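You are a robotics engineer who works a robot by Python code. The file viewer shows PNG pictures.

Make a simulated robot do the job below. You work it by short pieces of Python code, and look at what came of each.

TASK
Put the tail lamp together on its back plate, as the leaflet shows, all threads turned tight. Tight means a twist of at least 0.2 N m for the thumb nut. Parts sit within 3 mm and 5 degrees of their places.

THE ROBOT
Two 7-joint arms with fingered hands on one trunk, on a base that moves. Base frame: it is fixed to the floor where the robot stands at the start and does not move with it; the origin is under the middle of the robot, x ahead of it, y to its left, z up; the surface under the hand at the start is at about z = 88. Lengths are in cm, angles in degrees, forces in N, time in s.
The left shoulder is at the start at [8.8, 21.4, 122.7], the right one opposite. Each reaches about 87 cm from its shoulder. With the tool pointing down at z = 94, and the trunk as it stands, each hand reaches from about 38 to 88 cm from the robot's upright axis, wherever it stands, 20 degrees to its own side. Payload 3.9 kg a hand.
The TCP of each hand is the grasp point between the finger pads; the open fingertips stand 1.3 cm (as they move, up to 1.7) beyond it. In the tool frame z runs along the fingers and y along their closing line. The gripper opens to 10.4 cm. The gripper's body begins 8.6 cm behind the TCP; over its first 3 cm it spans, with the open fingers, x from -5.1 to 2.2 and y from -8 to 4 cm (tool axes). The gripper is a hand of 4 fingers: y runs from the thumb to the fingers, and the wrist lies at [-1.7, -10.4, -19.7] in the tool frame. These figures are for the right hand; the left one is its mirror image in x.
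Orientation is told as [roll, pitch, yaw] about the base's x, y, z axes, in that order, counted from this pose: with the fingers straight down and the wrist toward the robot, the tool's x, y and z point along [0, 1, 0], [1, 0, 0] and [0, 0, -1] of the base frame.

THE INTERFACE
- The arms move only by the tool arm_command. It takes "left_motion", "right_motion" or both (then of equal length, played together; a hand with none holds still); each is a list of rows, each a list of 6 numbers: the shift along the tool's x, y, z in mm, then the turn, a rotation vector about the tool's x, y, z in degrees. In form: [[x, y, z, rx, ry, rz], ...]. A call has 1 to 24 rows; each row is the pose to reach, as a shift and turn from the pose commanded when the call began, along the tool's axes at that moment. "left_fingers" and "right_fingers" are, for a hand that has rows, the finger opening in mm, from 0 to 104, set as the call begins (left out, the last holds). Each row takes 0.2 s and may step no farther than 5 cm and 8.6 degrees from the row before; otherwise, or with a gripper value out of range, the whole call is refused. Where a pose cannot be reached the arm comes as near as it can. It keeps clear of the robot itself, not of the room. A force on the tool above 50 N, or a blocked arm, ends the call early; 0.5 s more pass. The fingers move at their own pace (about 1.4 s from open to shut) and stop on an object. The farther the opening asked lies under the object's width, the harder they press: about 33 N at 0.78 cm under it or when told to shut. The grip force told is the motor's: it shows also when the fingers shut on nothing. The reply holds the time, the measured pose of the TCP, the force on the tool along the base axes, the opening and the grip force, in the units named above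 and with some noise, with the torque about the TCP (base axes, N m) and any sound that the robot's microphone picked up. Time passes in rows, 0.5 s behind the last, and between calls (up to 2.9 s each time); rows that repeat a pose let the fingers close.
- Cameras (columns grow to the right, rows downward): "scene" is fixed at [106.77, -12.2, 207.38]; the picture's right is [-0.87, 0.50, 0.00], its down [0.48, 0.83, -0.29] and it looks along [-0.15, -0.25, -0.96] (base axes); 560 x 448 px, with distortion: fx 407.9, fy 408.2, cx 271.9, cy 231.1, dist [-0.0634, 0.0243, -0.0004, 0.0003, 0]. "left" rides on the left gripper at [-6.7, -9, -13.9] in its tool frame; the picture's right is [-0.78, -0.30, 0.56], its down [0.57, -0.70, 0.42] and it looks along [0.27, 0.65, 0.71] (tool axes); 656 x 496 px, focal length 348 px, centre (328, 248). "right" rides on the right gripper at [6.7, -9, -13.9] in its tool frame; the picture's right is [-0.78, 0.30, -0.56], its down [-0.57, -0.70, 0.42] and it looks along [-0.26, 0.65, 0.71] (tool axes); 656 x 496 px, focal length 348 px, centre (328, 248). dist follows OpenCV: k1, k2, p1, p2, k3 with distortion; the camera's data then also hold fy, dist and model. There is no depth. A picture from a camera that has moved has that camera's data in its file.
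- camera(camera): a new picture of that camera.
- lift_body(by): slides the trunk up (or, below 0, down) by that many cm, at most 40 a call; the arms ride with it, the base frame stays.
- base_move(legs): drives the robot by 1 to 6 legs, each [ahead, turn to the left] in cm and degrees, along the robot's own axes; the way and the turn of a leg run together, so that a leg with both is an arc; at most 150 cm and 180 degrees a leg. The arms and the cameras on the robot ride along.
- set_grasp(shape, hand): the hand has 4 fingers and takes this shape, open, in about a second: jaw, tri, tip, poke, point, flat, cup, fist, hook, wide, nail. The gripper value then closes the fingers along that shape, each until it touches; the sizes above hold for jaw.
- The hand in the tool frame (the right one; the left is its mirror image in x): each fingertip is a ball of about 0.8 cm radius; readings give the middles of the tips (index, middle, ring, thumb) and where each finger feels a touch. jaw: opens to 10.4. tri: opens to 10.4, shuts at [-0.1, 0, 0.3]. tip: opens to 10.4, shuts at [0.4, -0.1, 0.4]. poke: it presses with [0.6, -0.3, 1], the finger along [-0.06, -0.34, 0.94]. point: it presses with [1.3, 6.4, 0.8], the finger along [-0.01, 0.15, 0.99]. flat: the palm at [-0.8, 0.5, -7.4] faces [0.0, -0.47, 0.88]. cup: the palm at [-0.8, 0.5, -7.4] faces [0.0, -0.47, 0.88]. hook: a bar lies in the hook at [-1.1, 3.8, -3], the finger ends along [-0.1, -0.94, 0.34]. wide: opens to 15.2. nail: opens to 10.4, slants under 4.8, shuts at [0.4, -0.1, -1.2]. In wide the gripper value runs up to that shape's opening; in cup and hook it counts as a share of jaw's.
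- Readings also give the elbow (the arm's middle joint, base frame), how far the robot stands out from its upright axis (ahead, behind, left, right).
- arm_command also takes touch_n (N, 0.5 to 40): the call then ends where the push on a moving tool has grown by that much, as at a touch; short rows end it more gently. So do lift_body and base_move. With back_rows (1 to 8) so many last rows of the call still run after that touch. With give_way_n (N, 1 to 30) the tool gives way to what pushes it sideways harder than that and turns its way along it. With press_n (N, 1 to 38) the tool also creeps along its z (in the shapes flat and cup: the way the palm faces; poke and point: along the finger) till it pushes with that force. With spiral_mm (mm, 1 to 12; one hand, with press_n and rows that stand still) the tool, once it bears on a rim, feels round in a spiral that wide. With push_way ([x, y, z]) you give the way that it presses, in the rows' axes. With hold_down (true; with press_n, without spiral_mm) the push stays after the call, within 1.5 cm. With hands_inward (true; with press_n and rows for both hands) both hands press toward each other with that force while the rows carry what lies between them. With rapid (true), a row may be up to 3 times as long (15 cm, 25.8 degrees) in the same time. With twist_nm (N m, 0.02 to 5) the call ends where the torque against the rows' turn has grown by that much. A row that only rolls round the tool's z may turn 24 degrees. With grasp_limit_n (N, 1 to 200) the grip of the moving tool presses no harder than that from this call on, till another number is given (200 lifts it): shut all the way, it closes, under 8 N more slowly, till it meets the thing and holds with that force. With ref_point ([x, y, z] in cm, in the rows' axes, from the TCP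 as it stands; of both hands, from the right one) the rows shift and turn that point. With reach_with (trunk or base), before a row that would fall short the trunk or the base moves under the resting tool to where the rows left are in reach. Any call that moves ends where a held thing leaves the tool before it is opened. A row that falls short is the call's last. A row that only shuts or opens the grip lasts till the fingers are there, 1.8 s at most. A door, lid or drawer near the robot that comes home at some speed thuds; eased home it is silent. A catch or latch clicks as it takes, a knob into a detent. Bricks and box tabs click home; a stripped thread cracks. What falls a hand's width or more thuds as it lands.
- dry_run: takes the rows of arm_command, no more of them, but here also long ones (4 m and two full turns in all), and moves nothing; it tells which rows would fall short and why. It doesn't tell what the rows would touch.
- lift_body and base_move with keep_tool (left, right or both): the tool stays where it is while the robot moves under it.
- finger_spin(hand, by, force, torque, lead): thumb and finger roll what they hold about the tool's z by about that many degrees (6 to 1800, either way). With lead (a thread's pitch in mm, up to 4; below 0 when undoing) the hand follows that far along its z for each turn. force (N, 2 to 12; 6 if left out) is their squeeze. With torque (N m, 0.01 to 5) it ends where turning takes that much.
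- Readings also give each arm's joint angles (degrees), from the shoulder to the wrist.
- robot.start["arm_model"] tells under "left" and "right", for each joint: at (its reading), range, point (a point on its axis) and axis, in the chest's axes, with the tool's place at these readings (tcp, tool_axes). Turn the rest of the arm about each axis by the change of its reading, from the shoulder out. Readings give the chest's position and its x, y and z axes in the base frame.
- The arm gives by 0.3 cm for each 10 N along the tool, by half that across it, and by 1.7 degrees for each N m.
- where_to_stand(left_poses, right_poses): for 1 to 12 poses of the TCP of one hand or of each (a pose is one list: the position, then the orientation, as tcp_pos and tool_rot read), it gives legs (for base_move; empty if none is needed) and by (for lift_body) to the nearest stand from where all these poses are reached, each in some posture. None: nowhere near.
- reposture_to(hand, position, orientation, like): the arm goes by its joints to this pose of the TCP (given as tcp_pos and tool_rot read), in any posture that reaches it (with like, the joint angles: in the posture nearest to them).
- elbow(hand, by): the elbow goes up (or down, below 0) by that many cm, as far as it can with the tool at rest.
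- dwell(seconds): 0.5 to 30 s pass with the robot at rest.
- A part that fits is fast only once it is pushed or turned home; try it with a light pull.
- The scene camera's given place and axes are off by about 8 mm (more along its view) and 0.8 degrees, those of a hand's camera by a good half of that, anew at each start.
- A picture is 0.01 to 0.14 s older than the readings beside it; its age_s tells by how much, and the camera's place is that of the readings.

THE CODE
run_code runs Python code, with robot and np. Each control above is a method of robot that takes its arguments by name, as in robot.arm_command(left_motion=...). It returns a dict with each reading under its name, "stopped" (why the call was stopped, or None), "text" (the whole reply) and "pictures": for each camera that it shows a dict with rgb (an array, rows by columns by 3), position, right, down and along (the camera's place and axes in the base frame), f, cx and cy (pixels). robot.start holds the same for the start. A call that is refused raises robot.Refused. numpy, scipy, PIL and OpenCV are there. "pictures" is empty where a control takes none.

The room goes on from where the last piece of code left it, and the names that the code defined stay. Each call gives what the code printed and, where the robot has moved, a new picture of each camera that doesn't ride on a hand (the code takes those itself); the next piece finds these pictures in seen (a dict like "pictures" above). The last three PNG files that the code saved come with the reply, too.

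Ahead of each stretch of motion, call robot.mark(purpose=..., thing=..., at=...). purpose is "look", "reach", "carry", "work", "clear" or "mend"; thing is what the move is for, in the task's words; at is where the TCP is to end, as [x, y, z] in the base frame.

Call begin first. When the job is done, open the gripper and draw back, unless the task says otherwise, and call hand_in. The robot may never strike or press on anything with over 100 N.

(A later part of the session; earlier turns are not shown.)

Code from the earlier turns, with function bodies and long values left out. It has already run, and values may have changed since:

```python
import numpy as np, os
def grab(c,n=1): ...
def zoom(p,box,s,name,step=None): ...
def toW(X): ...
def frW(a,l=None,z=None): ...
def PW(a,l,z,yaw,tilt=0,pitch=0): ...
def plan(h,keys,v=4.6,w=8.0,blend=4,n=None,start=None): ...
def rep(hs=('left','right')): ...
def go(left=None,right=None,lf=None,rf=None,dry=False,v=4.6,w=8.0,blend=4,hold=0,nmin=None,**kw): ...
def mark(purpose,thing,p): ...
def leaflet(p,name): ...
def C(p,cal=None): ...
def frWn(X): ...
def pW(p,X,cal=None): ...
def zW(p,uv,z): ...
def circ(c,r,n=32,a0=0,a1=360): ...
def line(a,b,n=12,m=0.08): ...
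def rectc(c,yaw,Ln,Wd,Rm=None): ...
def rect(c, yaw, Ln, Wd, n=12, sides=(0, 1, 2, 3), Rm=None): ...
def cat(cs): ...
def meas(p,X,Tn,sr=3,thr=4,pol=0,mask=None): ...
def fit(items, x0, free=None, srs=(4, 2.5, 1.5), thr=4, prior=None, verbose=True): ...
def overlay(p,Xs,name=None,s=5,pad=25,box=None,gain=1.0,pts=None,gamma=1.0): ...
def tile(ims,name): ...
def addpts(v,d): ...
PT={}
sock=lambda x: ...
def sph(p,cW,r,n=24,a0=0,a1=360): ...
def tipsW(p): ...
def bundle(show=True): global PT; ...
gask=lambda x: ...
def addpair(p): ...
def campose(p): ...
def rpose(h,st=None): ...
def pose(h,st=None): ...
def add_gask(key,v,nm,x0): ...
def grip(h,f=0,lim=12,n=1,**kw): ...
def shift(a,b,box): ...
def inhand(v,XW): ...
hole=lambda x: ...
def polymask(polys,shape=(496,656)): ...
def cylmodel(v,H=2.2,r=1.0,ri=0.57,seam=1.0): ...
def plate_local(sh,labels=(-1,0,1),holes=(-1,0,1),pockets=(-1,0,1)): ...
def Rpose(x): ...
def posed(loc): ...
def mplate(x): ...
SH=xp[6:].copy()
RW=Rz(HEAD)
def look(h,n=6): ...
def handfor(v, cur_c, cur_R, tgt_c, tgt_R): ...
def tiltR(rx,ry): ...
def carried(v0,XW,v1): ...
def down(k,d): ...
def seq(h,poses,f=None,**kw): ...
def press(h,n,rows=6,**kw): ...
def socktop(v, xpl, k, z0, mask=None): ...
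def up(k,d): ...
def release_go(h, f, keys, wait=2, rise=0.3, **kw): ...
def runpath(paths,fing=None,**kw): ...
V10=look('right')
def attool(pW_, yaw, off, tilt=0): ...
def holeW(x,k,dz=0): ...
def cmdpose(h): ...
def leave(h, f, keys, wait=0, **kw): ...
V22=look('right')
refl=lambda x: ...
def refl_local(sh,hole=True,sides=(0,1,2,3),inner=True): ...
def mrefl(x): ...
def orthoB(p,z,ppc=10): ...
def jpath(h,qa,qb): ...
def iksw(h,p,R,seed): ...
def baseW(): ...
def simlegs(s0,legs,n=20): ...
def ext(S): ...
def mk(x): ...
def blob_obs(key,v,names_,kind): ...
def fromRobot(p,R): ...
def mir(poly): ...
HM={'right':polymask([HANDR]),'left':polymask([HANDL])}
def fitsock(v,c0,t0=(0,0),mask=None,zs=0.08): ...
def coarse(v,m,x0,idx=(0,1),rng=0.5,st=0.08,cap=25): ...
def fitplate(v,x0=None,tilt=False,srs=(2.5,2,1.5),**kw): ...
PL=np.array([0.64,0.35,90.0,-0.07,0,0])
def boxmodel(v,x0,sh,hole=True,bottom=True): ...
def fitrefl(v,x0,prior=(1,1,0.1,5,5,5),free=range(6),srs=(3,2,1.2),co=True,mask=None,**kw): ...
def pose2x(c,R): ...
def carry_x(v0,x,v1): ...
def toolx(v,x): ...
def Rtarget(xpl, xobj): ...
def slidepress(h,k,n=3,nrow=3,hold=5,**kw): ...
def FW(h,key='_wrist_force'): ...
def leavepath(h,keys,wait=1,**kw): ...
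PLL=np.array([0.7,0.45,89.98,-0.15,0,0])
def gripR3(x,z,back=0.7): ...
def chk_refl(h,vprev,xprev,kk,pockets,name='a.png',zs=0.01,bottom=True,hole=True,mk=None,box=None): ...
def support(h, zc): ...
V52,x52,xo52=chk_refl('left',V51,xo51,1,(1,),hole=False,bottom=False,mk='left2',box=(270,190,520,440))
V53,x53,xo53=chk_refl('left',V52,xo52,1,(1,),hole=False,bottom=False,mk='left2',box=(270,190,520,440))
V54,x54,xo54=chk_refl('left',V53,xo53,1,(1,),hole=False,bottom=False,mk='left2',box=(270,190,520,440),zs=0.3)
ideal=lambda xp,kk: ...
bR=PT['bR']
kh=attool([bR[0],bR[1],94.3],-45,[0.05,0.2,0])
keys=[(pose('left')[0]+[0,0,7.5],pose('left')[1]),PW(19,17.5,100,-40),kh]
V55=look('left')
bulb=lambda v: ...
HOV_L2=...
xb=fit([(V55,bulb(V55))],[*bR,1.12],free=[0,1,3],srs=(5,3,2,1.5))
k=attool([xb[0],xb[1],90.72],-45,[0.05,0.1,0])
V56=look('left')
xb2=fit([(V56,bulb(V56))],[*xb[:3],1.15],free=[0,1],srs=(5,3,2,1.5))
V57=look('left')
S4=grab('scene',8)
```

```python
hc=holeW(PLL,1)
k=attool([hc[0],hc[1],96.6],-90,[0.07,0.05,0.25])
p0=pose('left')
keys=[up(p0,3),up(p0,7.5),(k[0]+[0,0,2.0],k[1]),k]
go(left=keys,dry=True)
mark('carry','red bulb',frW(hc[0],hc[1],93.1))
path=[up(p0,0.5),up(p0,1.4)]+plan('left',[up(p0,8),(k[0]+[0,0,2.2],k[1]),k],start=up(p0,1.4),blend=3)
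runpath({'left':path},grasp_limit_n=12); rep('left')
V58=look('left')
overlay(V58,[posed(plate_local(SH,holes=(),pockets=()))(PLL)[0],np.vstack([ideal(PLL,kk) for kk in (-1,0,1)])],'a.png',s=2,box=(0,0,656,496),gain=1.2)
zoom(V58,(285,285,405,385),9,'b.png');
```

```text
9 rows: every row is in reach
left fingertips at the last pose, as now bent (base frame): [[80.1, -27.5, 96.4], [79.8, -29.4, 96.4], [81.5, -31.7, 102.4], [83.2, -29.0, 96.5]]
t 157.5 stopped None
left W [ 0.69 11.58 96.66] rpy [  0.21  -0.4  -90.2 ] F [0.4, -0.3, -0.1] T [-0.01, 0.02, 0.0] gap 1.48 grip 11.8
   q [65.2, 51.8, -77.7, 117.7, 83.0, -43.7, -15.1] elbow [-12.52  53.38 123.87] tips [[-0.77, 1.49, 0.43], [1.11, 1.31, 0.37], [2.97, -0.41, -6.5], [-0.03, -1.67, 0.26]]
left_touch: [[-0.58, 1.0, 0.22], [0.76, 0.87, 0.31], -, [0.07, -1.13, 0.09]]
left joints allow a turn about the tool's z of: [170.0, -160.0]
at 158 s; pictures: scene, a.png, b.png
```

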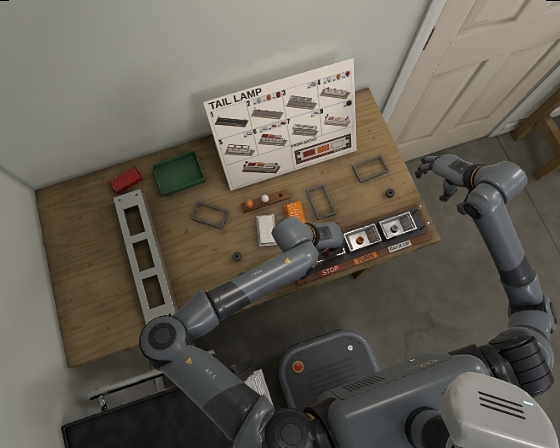

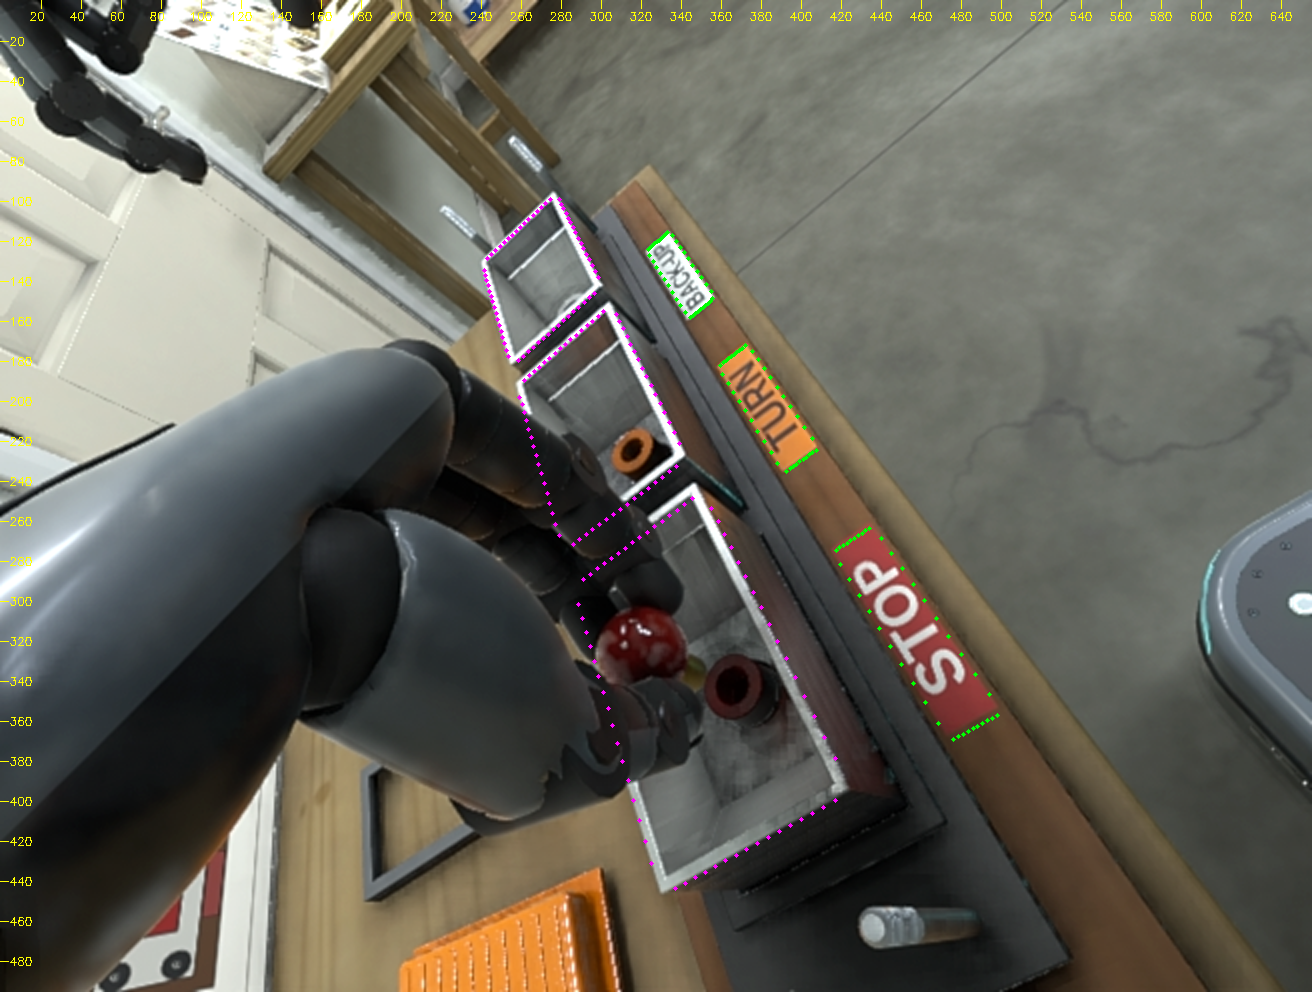

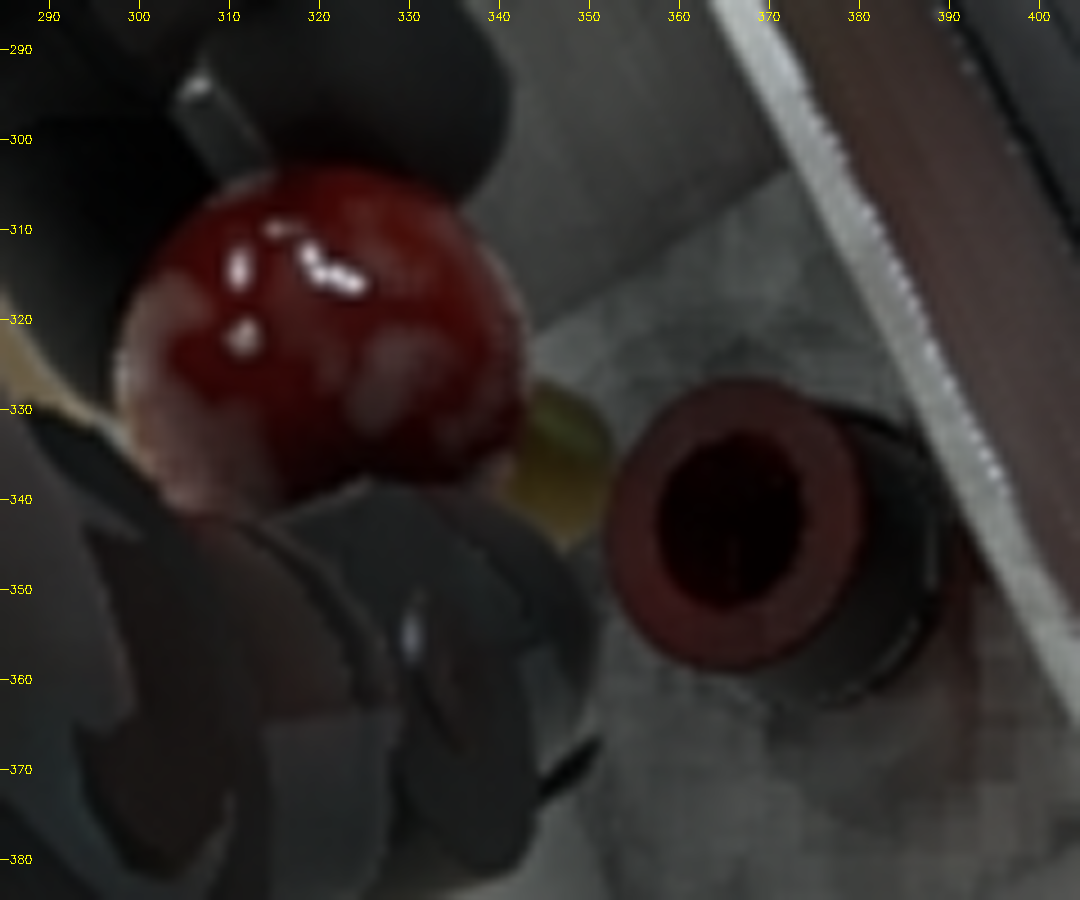

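```python
BM={'left':polymask([[(296,341),(312,341),(326,337),(337,338),(347,345),(352,356),(350,420),(250,420),(280,330)]])}
BM['right']=polymask([[(639-x,y-7) for x,y in [(296,341),(312,341),(326,337),(337,338),(347,345),(352,356),(350,420),(250,420),(280,330)]]])
def bulbmodel(v,x0,rb=0.52):
    o=toW(C(v)['position']); c0=np.array(x0[:3]); az=np.degrees(np.arctan2(o[1]-c0[1],o[0]-c0[0]))
    def basepts(x):
        Rm=tiltR(x[3],x[4]); cs=[circ([0,0,-x[5]],x[6],16,az-85,az+85)]
        for sg in (-1,1):
            e=np.array([np.cos(np.radians(az+sg*88)),np.sin(np.radians(az+sg*88)),0])*x[6]; cs.append(line(e+[0,0,-x[5]+0.45],e+[0,0,-x[5]],4))
        X,Tn=cat(cs); return X@Rm.T+np.array(x[:3]),Tn@Rm.T
    uvb=pW(v,basepts(np.array(x0))[0]).mean(0); uvc=pW(v,c0)[0]; ab=np.degrees(np.arctan2(uvb[1]-uvc[1],uvb[0]-uvc[0]))
    return lambda x: cat([sph(v,x[:3],1.15,40,ab+32,ab+328),basepts(x)])
def fitbulb(v,x0,free=(0,1,3,4),prior=(1,1,.02,8,8,.3,.05),srs=(3,2,1.5)):
    keep=v.get('mask'); v['mask']=BM[v['hand']]; m=bulbmodel(v,x0)
    x=fit([(v,m)],x0,free=free,srs=srs,prior=prior,thr=3); v['mask']=keep
    return x,x[:3]+tiltR(x[3],x[4])@[0,0,-x[5]],m
V58['mask']=HM['left']; x58,m=fitplate(V58,x0=PLL,holes=(),pockets=())
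c0=toW(V58['tcp'][0]+V58['tcp'][1]@[0.1,0.05,0.2])
xb,bot,mb=fitbulb(V58,[*c0,0,0,2.25,0.52],free=(0,1,5,6)); print(inhand(V58,xb[:3]))
xb2,bot2,mb2=fitbulb(V58,[*c0,0,0,2.25,0.52],free=(0,1,3,4,6)); print(bot2)
V58['mask']=None
xs=fit([(V58,sock)],[*holeW(x58,1,1.72),0.57,1.0],free=[0,1,3,4],srs=(3,2,1.5),thr=3); print(xs[:3]-holeW(x58,1))
tile([overlay(V58,[mb(xb)[0],sock(xs)[0]],s=8,box=(290,295,390,370),gain=2),overlay(V58,[mb2(xb2)[0]],s=8,box=(290,295,390,370),gain=2)],'a.png')
zoom(V22,(560,45,640,125),10,'b.png');
```

```text
fit [0.742, 0.263, 89.867, 0.058, 0.0, 0.0] n [113] med px 0.23
fit [0.82, 11.509, 96.456, 0.0, 0.0, 2.365, 0.527] n [44] med px 0.13
[[0.13 0.07 0.2 ]]
fit [0.819, 11.509, 96.456, 1.854, 1.46, 2.25, 0.524] n [44] med px 0.15
[ 0.76 11.58 94.21]
fit [0.76, 11.215, 91.587, 0.58, 0.984] n [47] med px 0.15
[ 0.03 -0.05  1.72]
at 158 s; pictures: a.png, b.png
```

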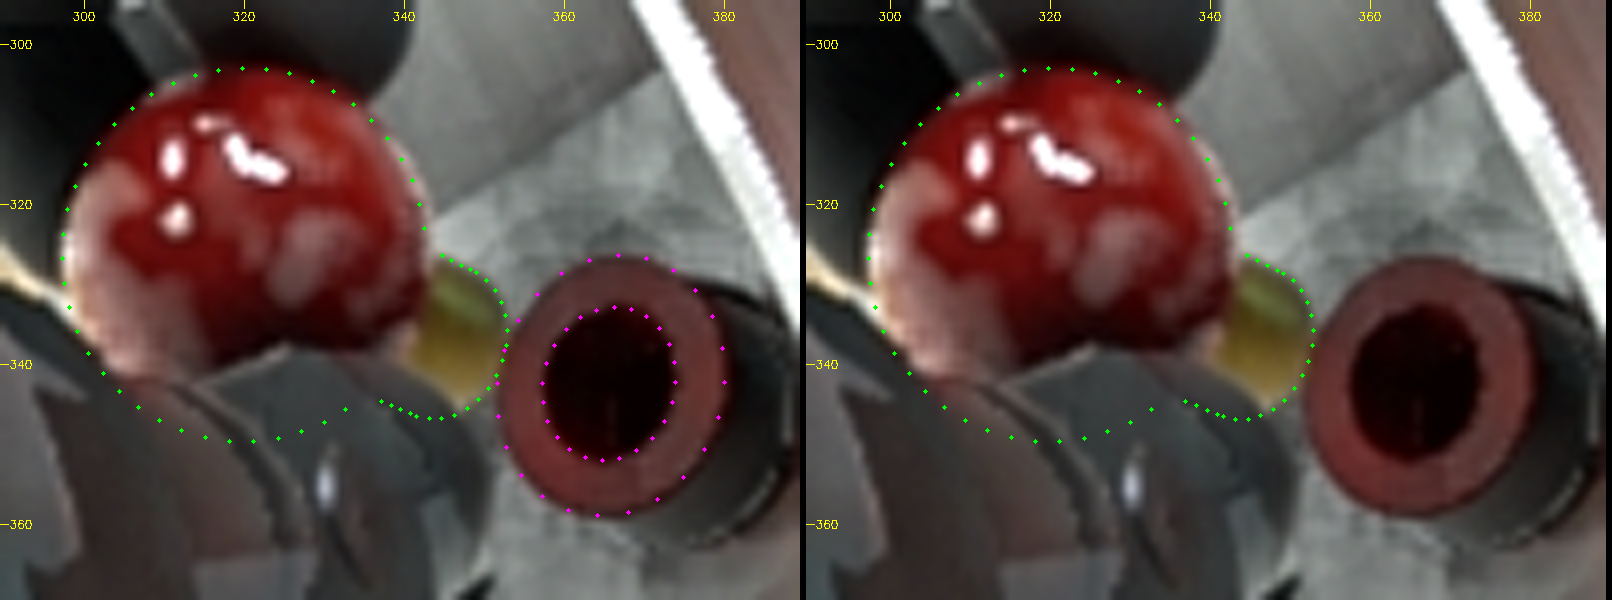

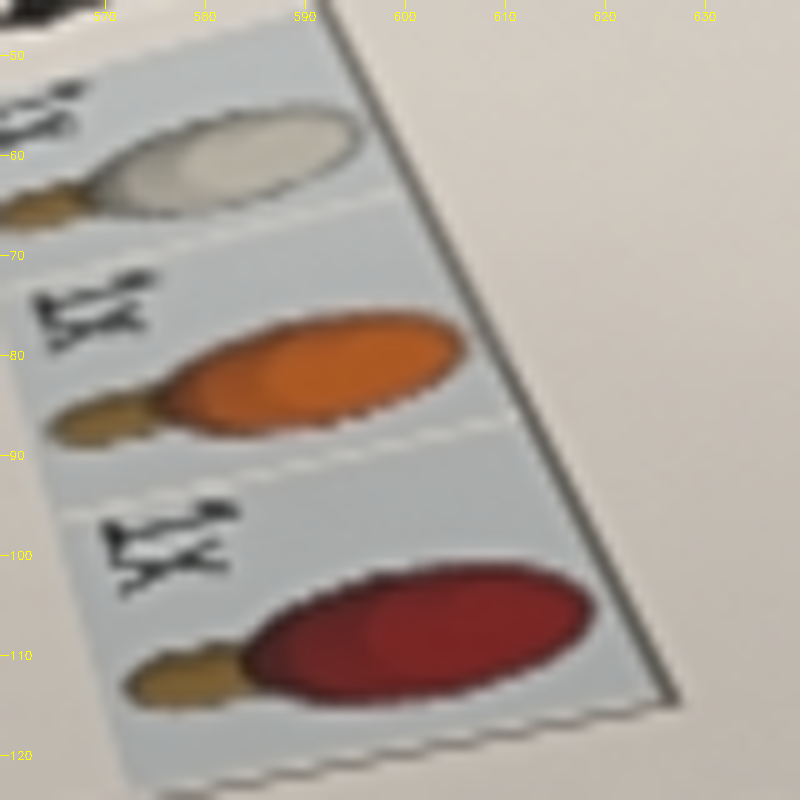

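```python
import inspect
rep('left'); rep('right')
V59=look('left')
from PIL import Image
Image.fromarray(V59['rgb']).resize((1312,992)).save('v59.png')
```

```text
t 157.5 stopped None
left W [ 0.69 11.58 96.66] rpy [  0.21  -0.4  -90.2 ] F [0.4, -0.3, -0.1] T [-0.01, 0.02, 0.0] gap 1.48 grip 11.8
   q [65.2, 51.8, -77.7, 117.7, 83.0, -43.7, -15.1] elbow [-12.52  53.38 123.87] tips [[-0.77, 1.49, 0.43], [1.11, 1.31, 0.37], [2.97, -0.41, -6.5], [-0.03, -1.67, 0.26]]
left_touch: [[-0.58, 1.0, 0.22], [0.76, 0.87, 0.31], -, [0.07, -1.13, 0.09]]
left joints allow a turn about the tool's z of: [170.0, -160.0]
t 157.5 stopped None
right W [  5.49 -18.74 106.95] rpy [ 0.3   0.51 14.86] F [-0.8, 0.2, 0.2] T [0.02, 0.0, -0.02] gap 6.91 grip 0.0
   q [3.3, 43.0, 9.7, 128.5, 49.1, -89.7, 8.2] elbow [-33.47 -27.24 107.61] tips [[1.18, 4.03, 0.4], [-1.09, 4.14, 0.37], [-3.02, -0.73, -5.48], [0.04, -4.31, 0.25]]
left_touch: [[-0.58, 1.0, 0.22], [0.76, 0.87, 0.31], -, [0.07, -1.13, 0.09]]
left joints allow a turn about the tool's z of: [170.0, -160.0]
at 158 s; pictures: v59.png
```

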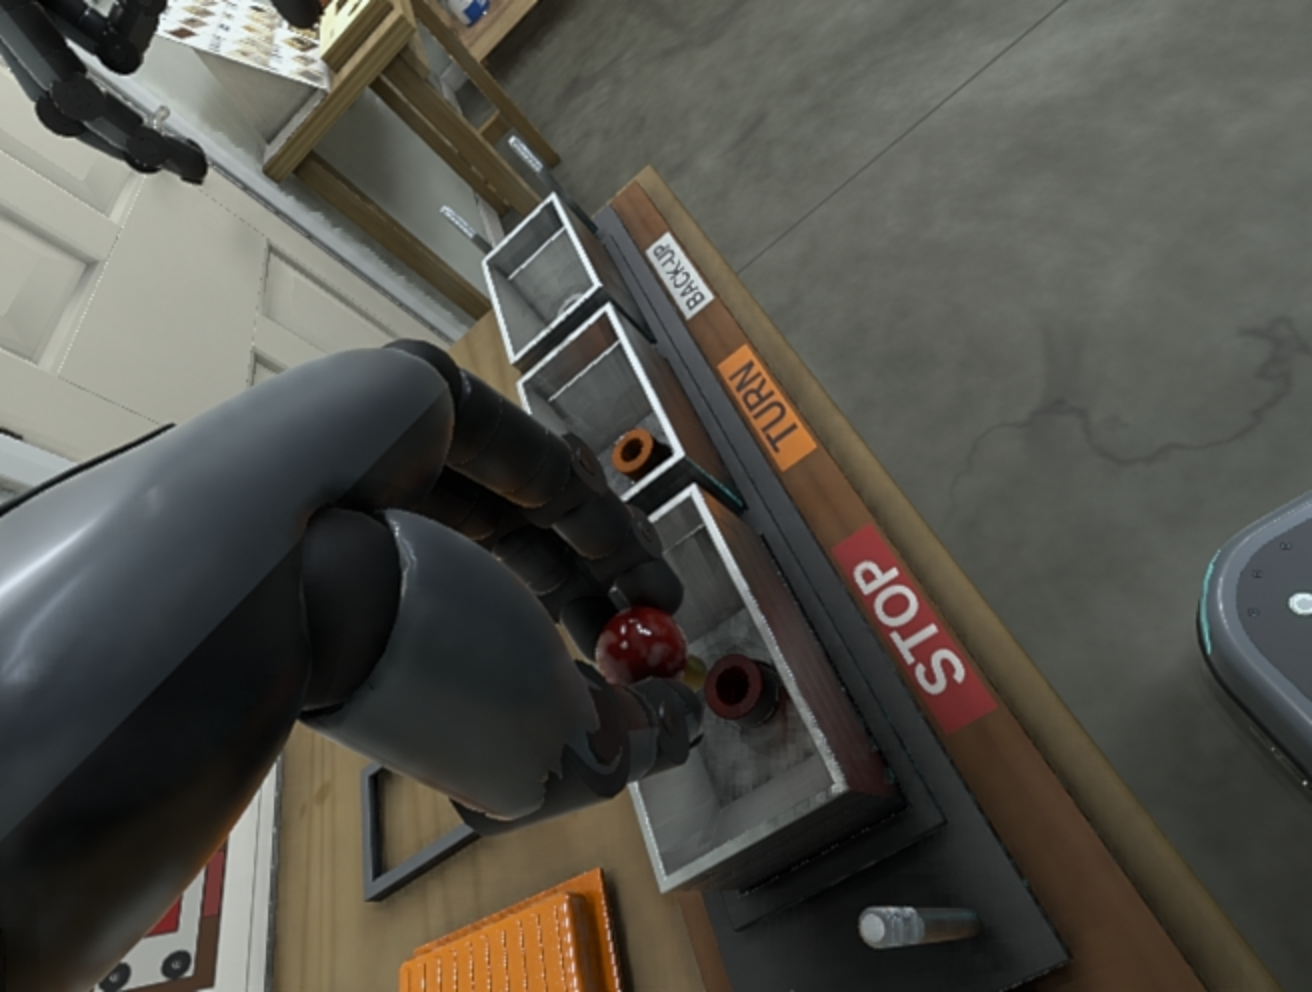

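```python
p0=pose('left'); pw=toW(p0[0])
tgt=pw+np.array([-0.03,-0.33,-2.15])
k=PW(*tgt,-90.2); k=(k[0],p0[1])
mark('carry','red bulb',down(k,1.5))
km=(k[0]+[0,0,1.2],p0[1])
seq('left',[km,(k[0]+[0,0,0.5],p0[1]),k],touch_n=3)
rep('left')
V60=look('left')
c=carried(V58,xb[:3],V60); print(c)
xb60,bot60,mb=fitbulb(V60,[*np.ravel(c),0,0,2.365,0.525],free=(0,1,3,4))
x60,mp=fitplate(V60,x58,holes=False,pockets=False)
print(bot60, holeW(x60,1,1.72), holeW(x58,1,1.72))
overlay(V60,[mb(xb60)[0],circ(xs[:3],0.575,24)[0],circ(xs[:3],1.0,24)[0]],'o.png',s=8,gain=1.8)
zoom(V60,(290,290,410,400),9,'z.png')
```

```text
t 158.7 stopped None
left W [ 0.41 11.27 94.73] rpy [  0.16  -0.37 -90.26] F [0.0, 0.0, 0.0] T [0.01, 0.0, -0.01] gap 1.48 grip 12.1
   q [63.7, 49.9, -79.1, 115.9, 80.6, -42.4, -15.1] elbow [-12.53  52.73 122.69] tips [[-0.77, 1.49, 0.43], [1.11, 1.31, 0.37], [2.97, -0.41, -6.5], [-0.03, -1.67, 0.26]]
left_touch: [[-0.61, 0.99, 0.21], [0.8, 0.8, 0.27], -, [0.13, -1.1, 0.09]]
left joints allow a turn about the tool's z of: [170.0, -120.0]
[ 0.54 11.2  94.53]
fit [0.531, 11.201, 94.535, 0.54, -0.531, 2.365, 0.525] n [44] med px 0.21
Traceback (most recent call last):
  File "code96", line 11, in <module>
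    x60,mp=fitplate(V60,x58,holes=False,pockets=False)
           ~~~~~~~~^^^^^^^^^^^^^^^^^^^^^^^^^^^^^^^^^^^
  File "code65", line 18, in fitplate
    m=posed(plate_local(SH,**kw)); x0=coarse(v,m,PL if x0 is None else x0)
            ~~~~~~~~~~~^^^^^^^^^
  File "code29", line 5, in plate_local
    for k in holes: cs.append(circ([0,k*pitch,0],r,24))
             ^^^^^
TypeError: 'bool' object is not iterable
at 159 s; pictures: scene
```

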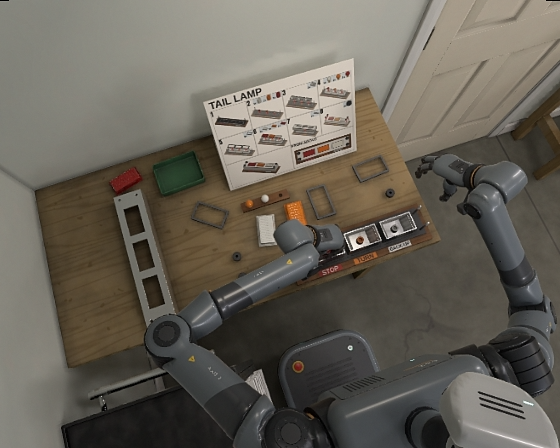

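```python
def fitbore(v,x0,mask=None):
    keep=v.get('mask'); v['mask']=mask
    def m(x): return cat([circ([x[0],x[1],x[2]],0.575,24),circ([x[0],x[1],x[2]],1.0,28)])
    x=fit([(v,m)],list(x0[:3]),free=(0,1),srs=(4,2.5,1.5),thr=2); v['mask']=keep
    return x,m
xs60,ms=fitbore(V60,xs)
print(bot60,xs60)
overlay(V60,[mb(xb60)[0],ms(xs60)[0]],'o.png',s=10,gain=2.0)
zoom(V60,(290,290,410,400),9,'z.png')
```

```text
fit [0.668, 11.273, 91.587] n [41] med px 0.31
[ 0.55 11.22 92.17] [ 0.67 11.27 91.59]
at 159 s; pictures: o.png, z.png
```

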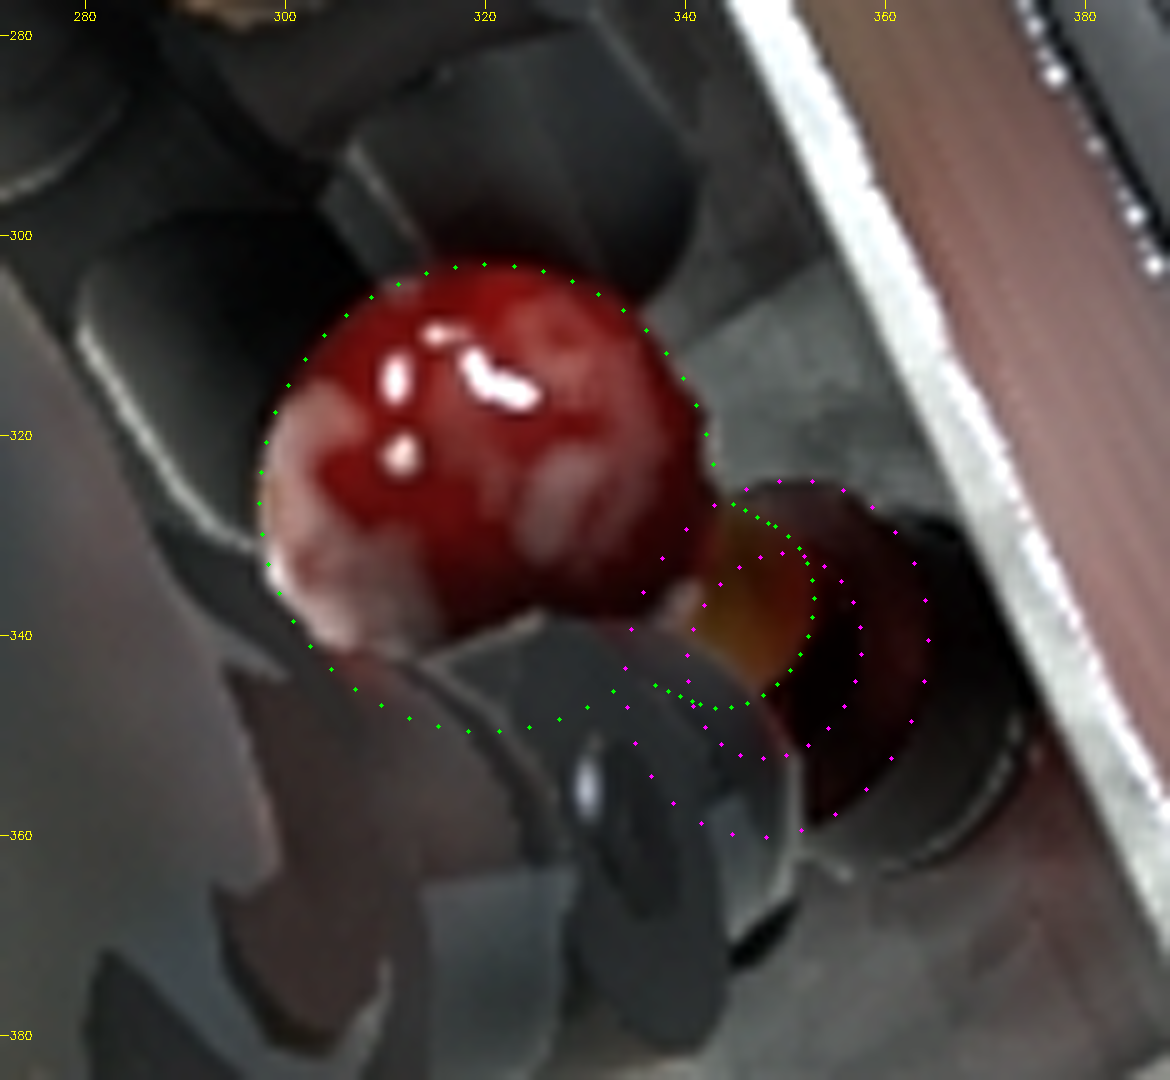

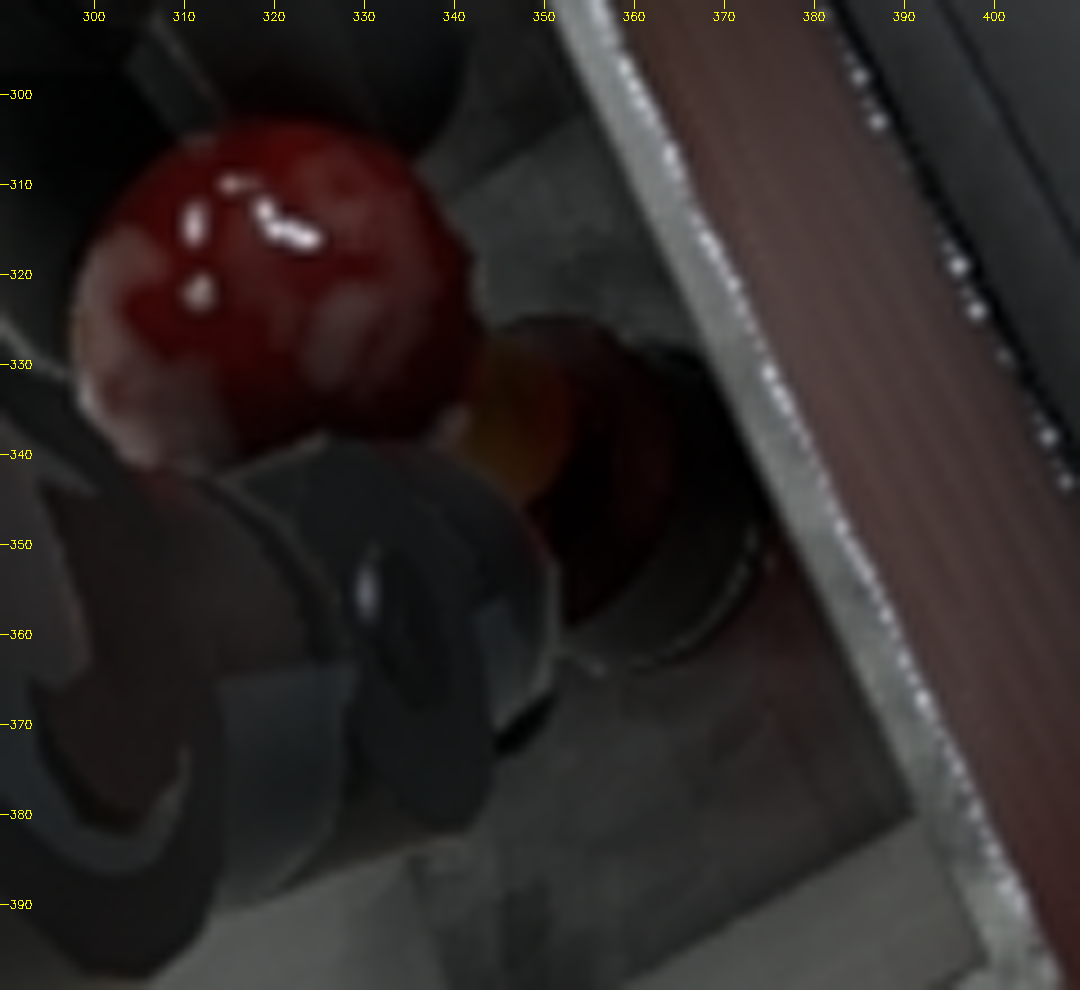

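```python
p0=pose('left'); d=RW@np.array([0.15,0.03,0])
ks=[(p0[0]+d+[0,0,-z],p0[1]) for z in (0.2,0.5,0.8,1.1,1.4,1.7,2.0)]
mark('carry','red bulb',ks[-2])
seq('left',ks,touch_n=3)
rep('left'); print(FW('left'))
V61=look('left')
c=carried(V60,xb60[:3],V61); print(c)
xb61,bot61,mb=fitbulb(V61,[*np.ravel(c),0,0,2.365,0.525],free=(0,1))
xs61,ms=fitbore(V61,xs60); print(bot61,xs61)
overlay(V61,[mb(xb61)[0],ms(xs61)[0]],'o.png',s=10,gain=2.0)
```

```text
t 160.7 stopped stopped in row 7 (left hand): the force on the tool changed by as much as was asked; the commanded pose now lies on the row's line, as far along as the tool got
left W [ 0.53 11.35 93.29] rpy [  0.24  -0.49 -90.13] F [0.5, 0.9, 0.7] T [0.04, 0.01, 0.0] gap 1.51 grip 12.1
   q [62.4, 49.0, -79.9, 114.3, 79.7, -41.5, -16.2] elbow [-12.45  52.82 121.71] tips [[-0.81, 1.43, 0.39], [1.15, 1.19, 0.42], [2.97, -0.41, -6.5], [-0.03, -1.67, 0.26]]
left_touch: [[-0.56, 0.99, 0.22], [0.79, 0.73, 0.23], -, [-0.06, -1.01, 0.06]]
left joints allow a turn about the tool's z of: [170.0, -120.0]
heard: snap
stopped in row 7 (left hand): the force on the tool changed by as much as was asked; the commanded pose now lies on the row's line, as far along as the tool got
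(array([-0.98,  0.32,  0.7 ]), array([-0.02,  0.04,  0.  ]))
[ 0.65 11.28 93.09]
fit [0.615, 11.284, 93.093, 0.0, 0.0, 2.365, 0.525] n [30] med px 0.33
fit [0.637, 11.145, 91.587] n [32] med px 0.60
[ 0.61 11.28 90.73] [ 0.64 11.14 91.59]
at 161 s; pictures: scene, o.png
```

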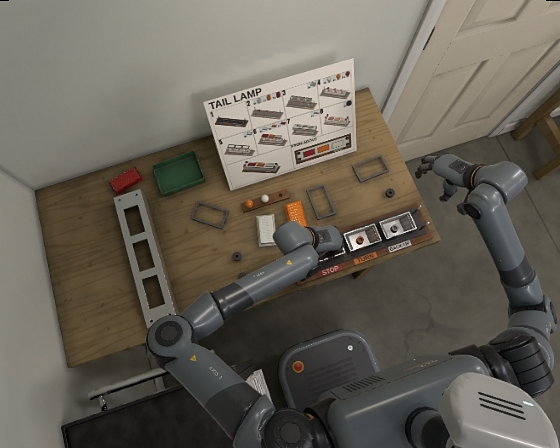

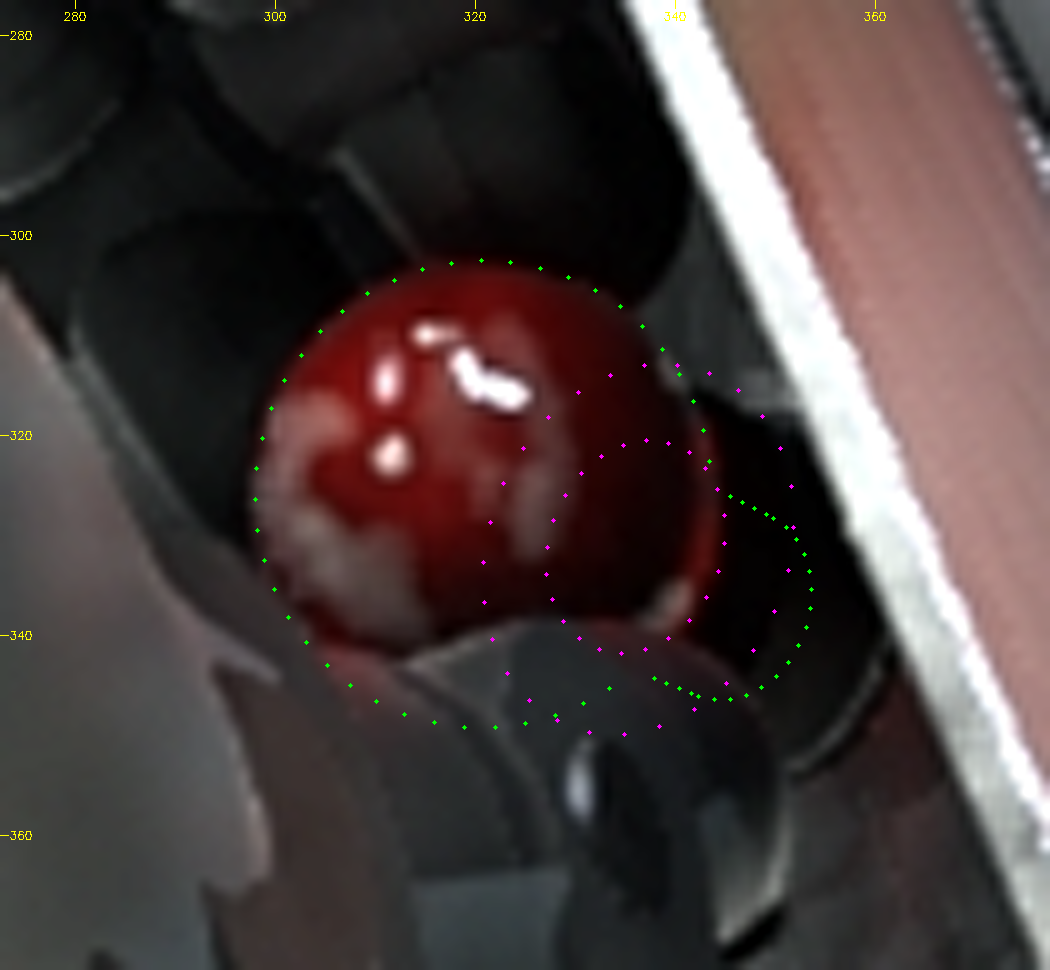

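```python
mark('work','red bulb',pose('left'))
press('left',6,rows=3)
rep('left'); print(FW('left'))
V62=look('left')
c=carried(V61,xb61[:3],V62); print(c)
xb62,bot62,mb=fitbulb(V62,[*np.ravel(c),0,0,2.365,0.525],free=(0,1))
overlay(V62,[mb(xb62)[0],circ([0.64,11.27,89.87+0.0],1.0,24)[0]],'o.png',s=10,gain=2.5)
print(PT.keys())
```

```text
t 161.4 stopped None
left W [ 0.65 11.3  93.07] rpy [  0.35  -0.56 -90.18] F [0.6, 1.1, 6.8] T [-0.02, 0.03, 0.01] gap 1.51 grip 12.1
   q [62.3, 48.8, -79.9, 114.0, 79.5, -41.3, -16.3] elbow [-12.6   52.75 121.58] tips [[-0.81, 1.43, 0.39], [1.15, 1.19, 0.42], [2.97, -0.41, -6.5], [-0.03, -1.67, 0.26]]
left_mean force: [1.35, 0.58, 3.62]
left_touch: [[-0.58, 0.95, 0.25], [0.83, 0.81, 0.18], -, [-0.01, -1.09, 0.04]]
right_mean force: [0.1, -0.15, 0.26]
left joints allow a turn about the tool's z of: [170.0, -120.0]
heard: pop
(array([-0.82,  1.22,  3.62]), array([-0.03, -0.03,  0.01]))
[ 0.73 11.23 92.87]
fit [0.737, 11.212, 92.867, 0.0, 0.0, 2.365, 0.525] n [29] med px 0.21
dict_keys(['nutA', 'nutB', 'nutC', 'sSF', 'sSB', 'sBF', 'sBB', 'hS', 'hT', 'hB', 'nutD', 'sockW', 'sockO', 'bO', 'bW', 'bR', 'bdBL', 'bdFL', 'bdBR', 'tFL', 'tFR', 'g3a', 'g3b', 'g3c', 'g3d', 'g2a', 'g2b', 'g2c', 'g2d', 'lfR', 'lfL', 'lfTR', 'lfTL', 'sockO2', 'r1FL', 'r1FR', 'r1NR', 'r1NL', 'bzNR', 'bzNL', 'bzFR', 'bzFL'])
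at 161 s; pictures: scene, o.png
```

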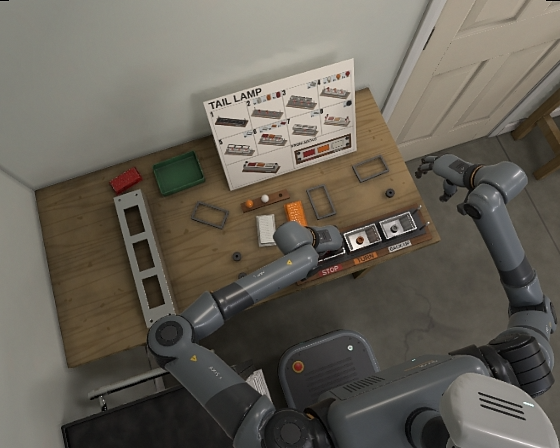

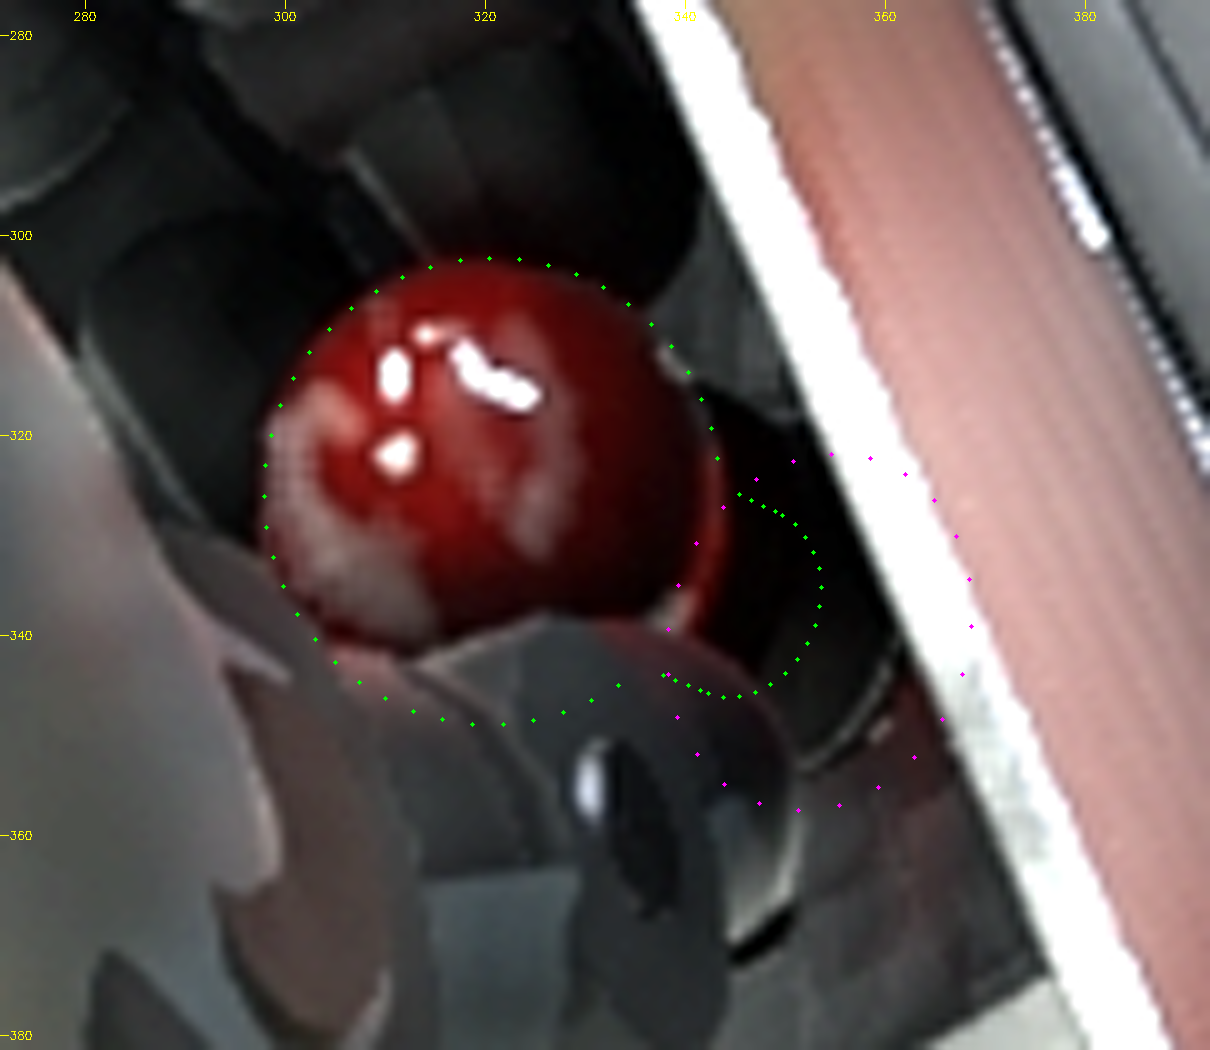

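```python
mark('work','red bulb',pose('left'))
press('left',10,rows=4)
rep('left'); print(FW('left'))
V63=look('left')
c=carried(V62,xb62[:3],V63); print(c)
xb63,bot63,mb=fitbulb(V63,[*np.ravel(c),0,0,2.365,0.525],free=(0,1))
ims=[overlay(v,[np.array([xb63[:3]])],None,s=5,gain=2.2,box=(285,285,385,375)) for v in (V61,V62,V63)]
Image.fromarray(np.hstack(ims)).save('o.png')
```

```text
t 162.6 stopped None
left W [ 0.67 11.35 93.02] rpy [  0.56  -0.74 -90.22] F [1.5, 0.0, 9.8] T [-0.01, 0.14, 0.02] gap 1.51 grip 11.8
   q [62.2, 48.7, -79.9, 113.9, 79.3, -41.1, -16.3] elbow [-12.35  52.52 121.8 ] tips [[-0.73, 1.41, 0.26], [1.15, 1.19, 0.42], [2.97, -0.41, -6.5], [-0.03, -1.67, 0.26]]
left_mean force: [2.15, 1.06, 8.53]
left_touch: [[-0.58, 0.9, 0.24], [0.81, 0.71, 0.22], -, [0.09, -1.13, 0.04]]
right_mean force: [-0.06, 0.15, 0.07]
left joints allow a turn about the tool's z of: [170.0, -160.0]
(array([-1.45,  1.91,  8.53]), array([-0.14, -0.04,  0.02]))
[ 0.75 11.26 92.82]
fit [0.793, 11.207, 92.821, 0.0, 0.0, 2.365, 0.525] n [30] med px 0.35
at 163 s; pictures: scene, o.png
```

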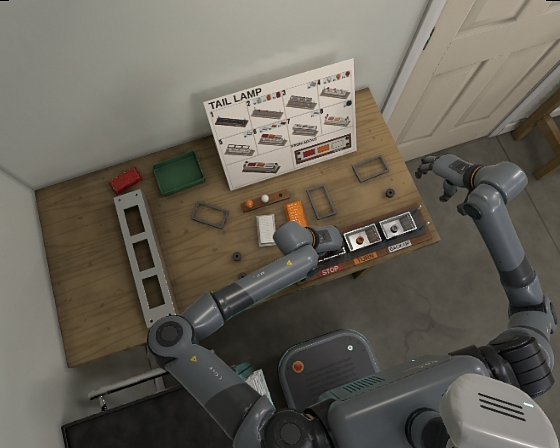

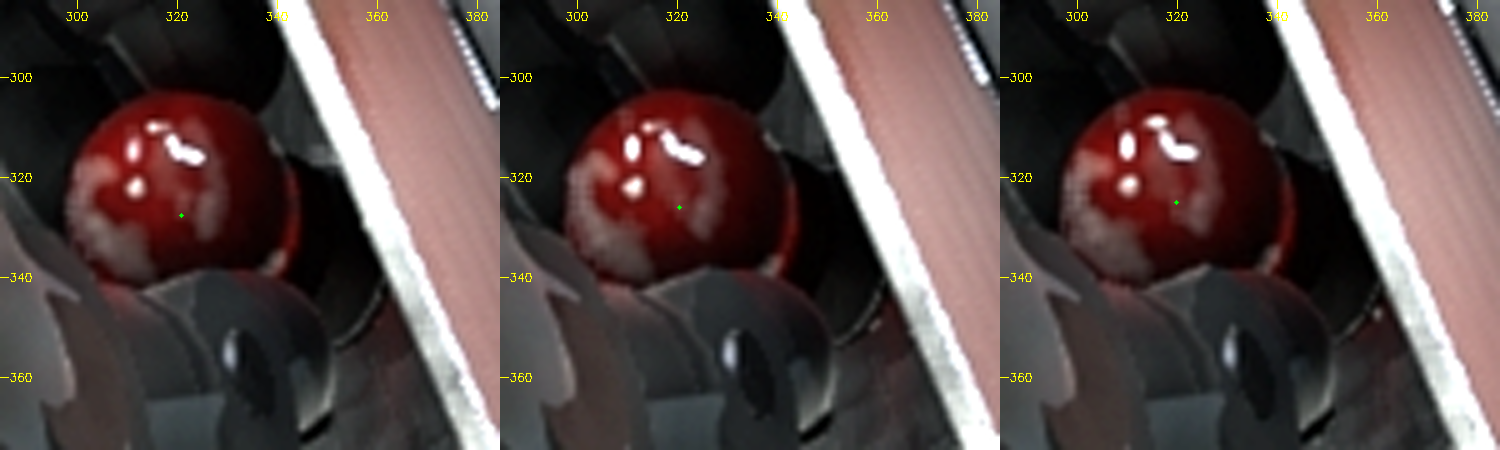

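```python
p0=pose('left')
mark('work','red bulb',up(p0,0.3))
seq('left',[up(p0,z) for z in (0.4,0.75,1.0,1.0,1.0)])
rep('left'); print(FW('left'))
V64=look('left')
ims=[overlay(v,[np.array([xb63[:3]])],None,s=5,gain=2.2,box=(285,285,385,375)) for v in (V61,V63,V64)]
Image.fromarray(np.hstack(ims)).save('o.png')
```

```text
t 163.6 stopped None
left W [ 0.61 11.32 93.55] rpy [  0.24  -0.23 -90.22] F [-0.4, -0.4, 0.1] T [0.05, 0.0, 0.01] gap 1.46 grip 12.2
   q [62.6, 49.1, -79.5, 114.6, 79.9, -41.9, -15.9] elbow [-12.49  52.76 122.39] tips [[-0.78, 1.3, 0.37], [1.15, 1.19, 0.42], [2.97, -0.41, -6.5], [-0.03, -1.67, 0.26]]
left_mean force: [0.4, -0.02, -0.13]
left_touch: [[-0.61, 0.95, 0.21], [0.79, 0.75, 0.17], -, [0.13, -1.1, 0.11]]
right_mean force: [0.27, -0.11, 0.06]
left joints allow a turn about the tool's z of: [170.0, -120.0]
(array([-0.06,  0.4 , -0.13]), array([-0.01,  0.05,  0.01]))
at 164 s; pictures: scene, o.png
```

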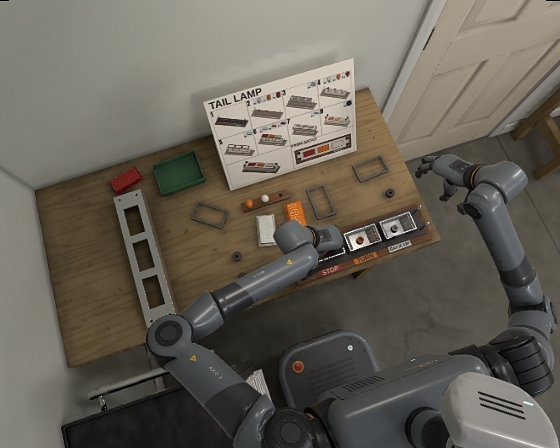

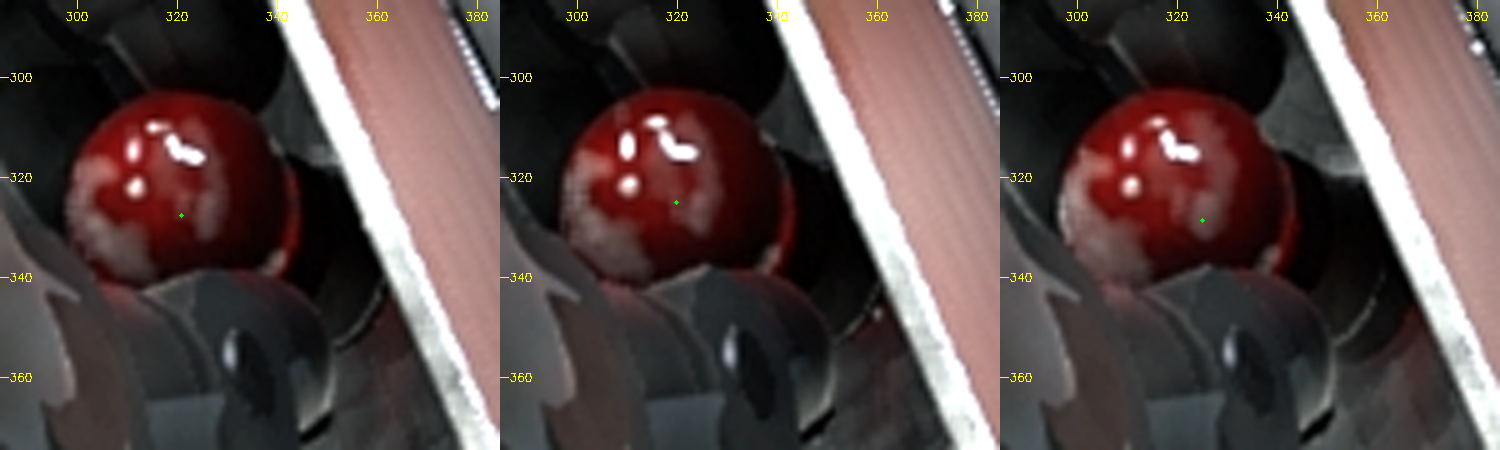

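```python
p0=pose('left')
mark('mend','red socket',down(p0,0.5))
press('left',14,rows=8)
rep('left'); print(FW('left'))
V65=look('left')
ims=[overlay(v,[np.array([xb63[:3]])],None,s=5,gain=2.2,box=(285,285,385,375)) for v in (V63,V64,V65)]
Image.fromarray(np.hstack(ims)).save('o.png')
```

```text
t 165.4 stopped None
left W [ 0.76 11.37 92.37] rpy [  0.68  -1.03 -90.2 ] F [4.1, -1.9, 14.2] T [0.02, 0.29, 0.01] gap 1.41 grip 12.1
   q [61.2, 48.2, -80.1, 113.2, 78.6, -40.4, -16.9] elbow [-12.73  52.38 121.43] tips [[-0.82, 1.24, 0.34], [1.16, 0.88, 0.19], [2.97, -0.41, -6.5], [0.1, -1.4, 0.22]]
left_mean force: [1.54, -0.85, 7.58]
left_touch: [[-0.53, 0.81, 0.47], [0.68, 0.59, 0.83], [2.76, 1.6, -2.78], [0.02, -1.14, 0.22]]
right_mean force: [-0.07, -0.04, 0.39]
left joints allow a turn about the tool's z of: [170.0, -130.0]
heard: snap
(array([0.54, 1.67, 7.58]), array([-0.29, -0.03,  0.01]))
at 165 s; pictures: scene, o.png
```

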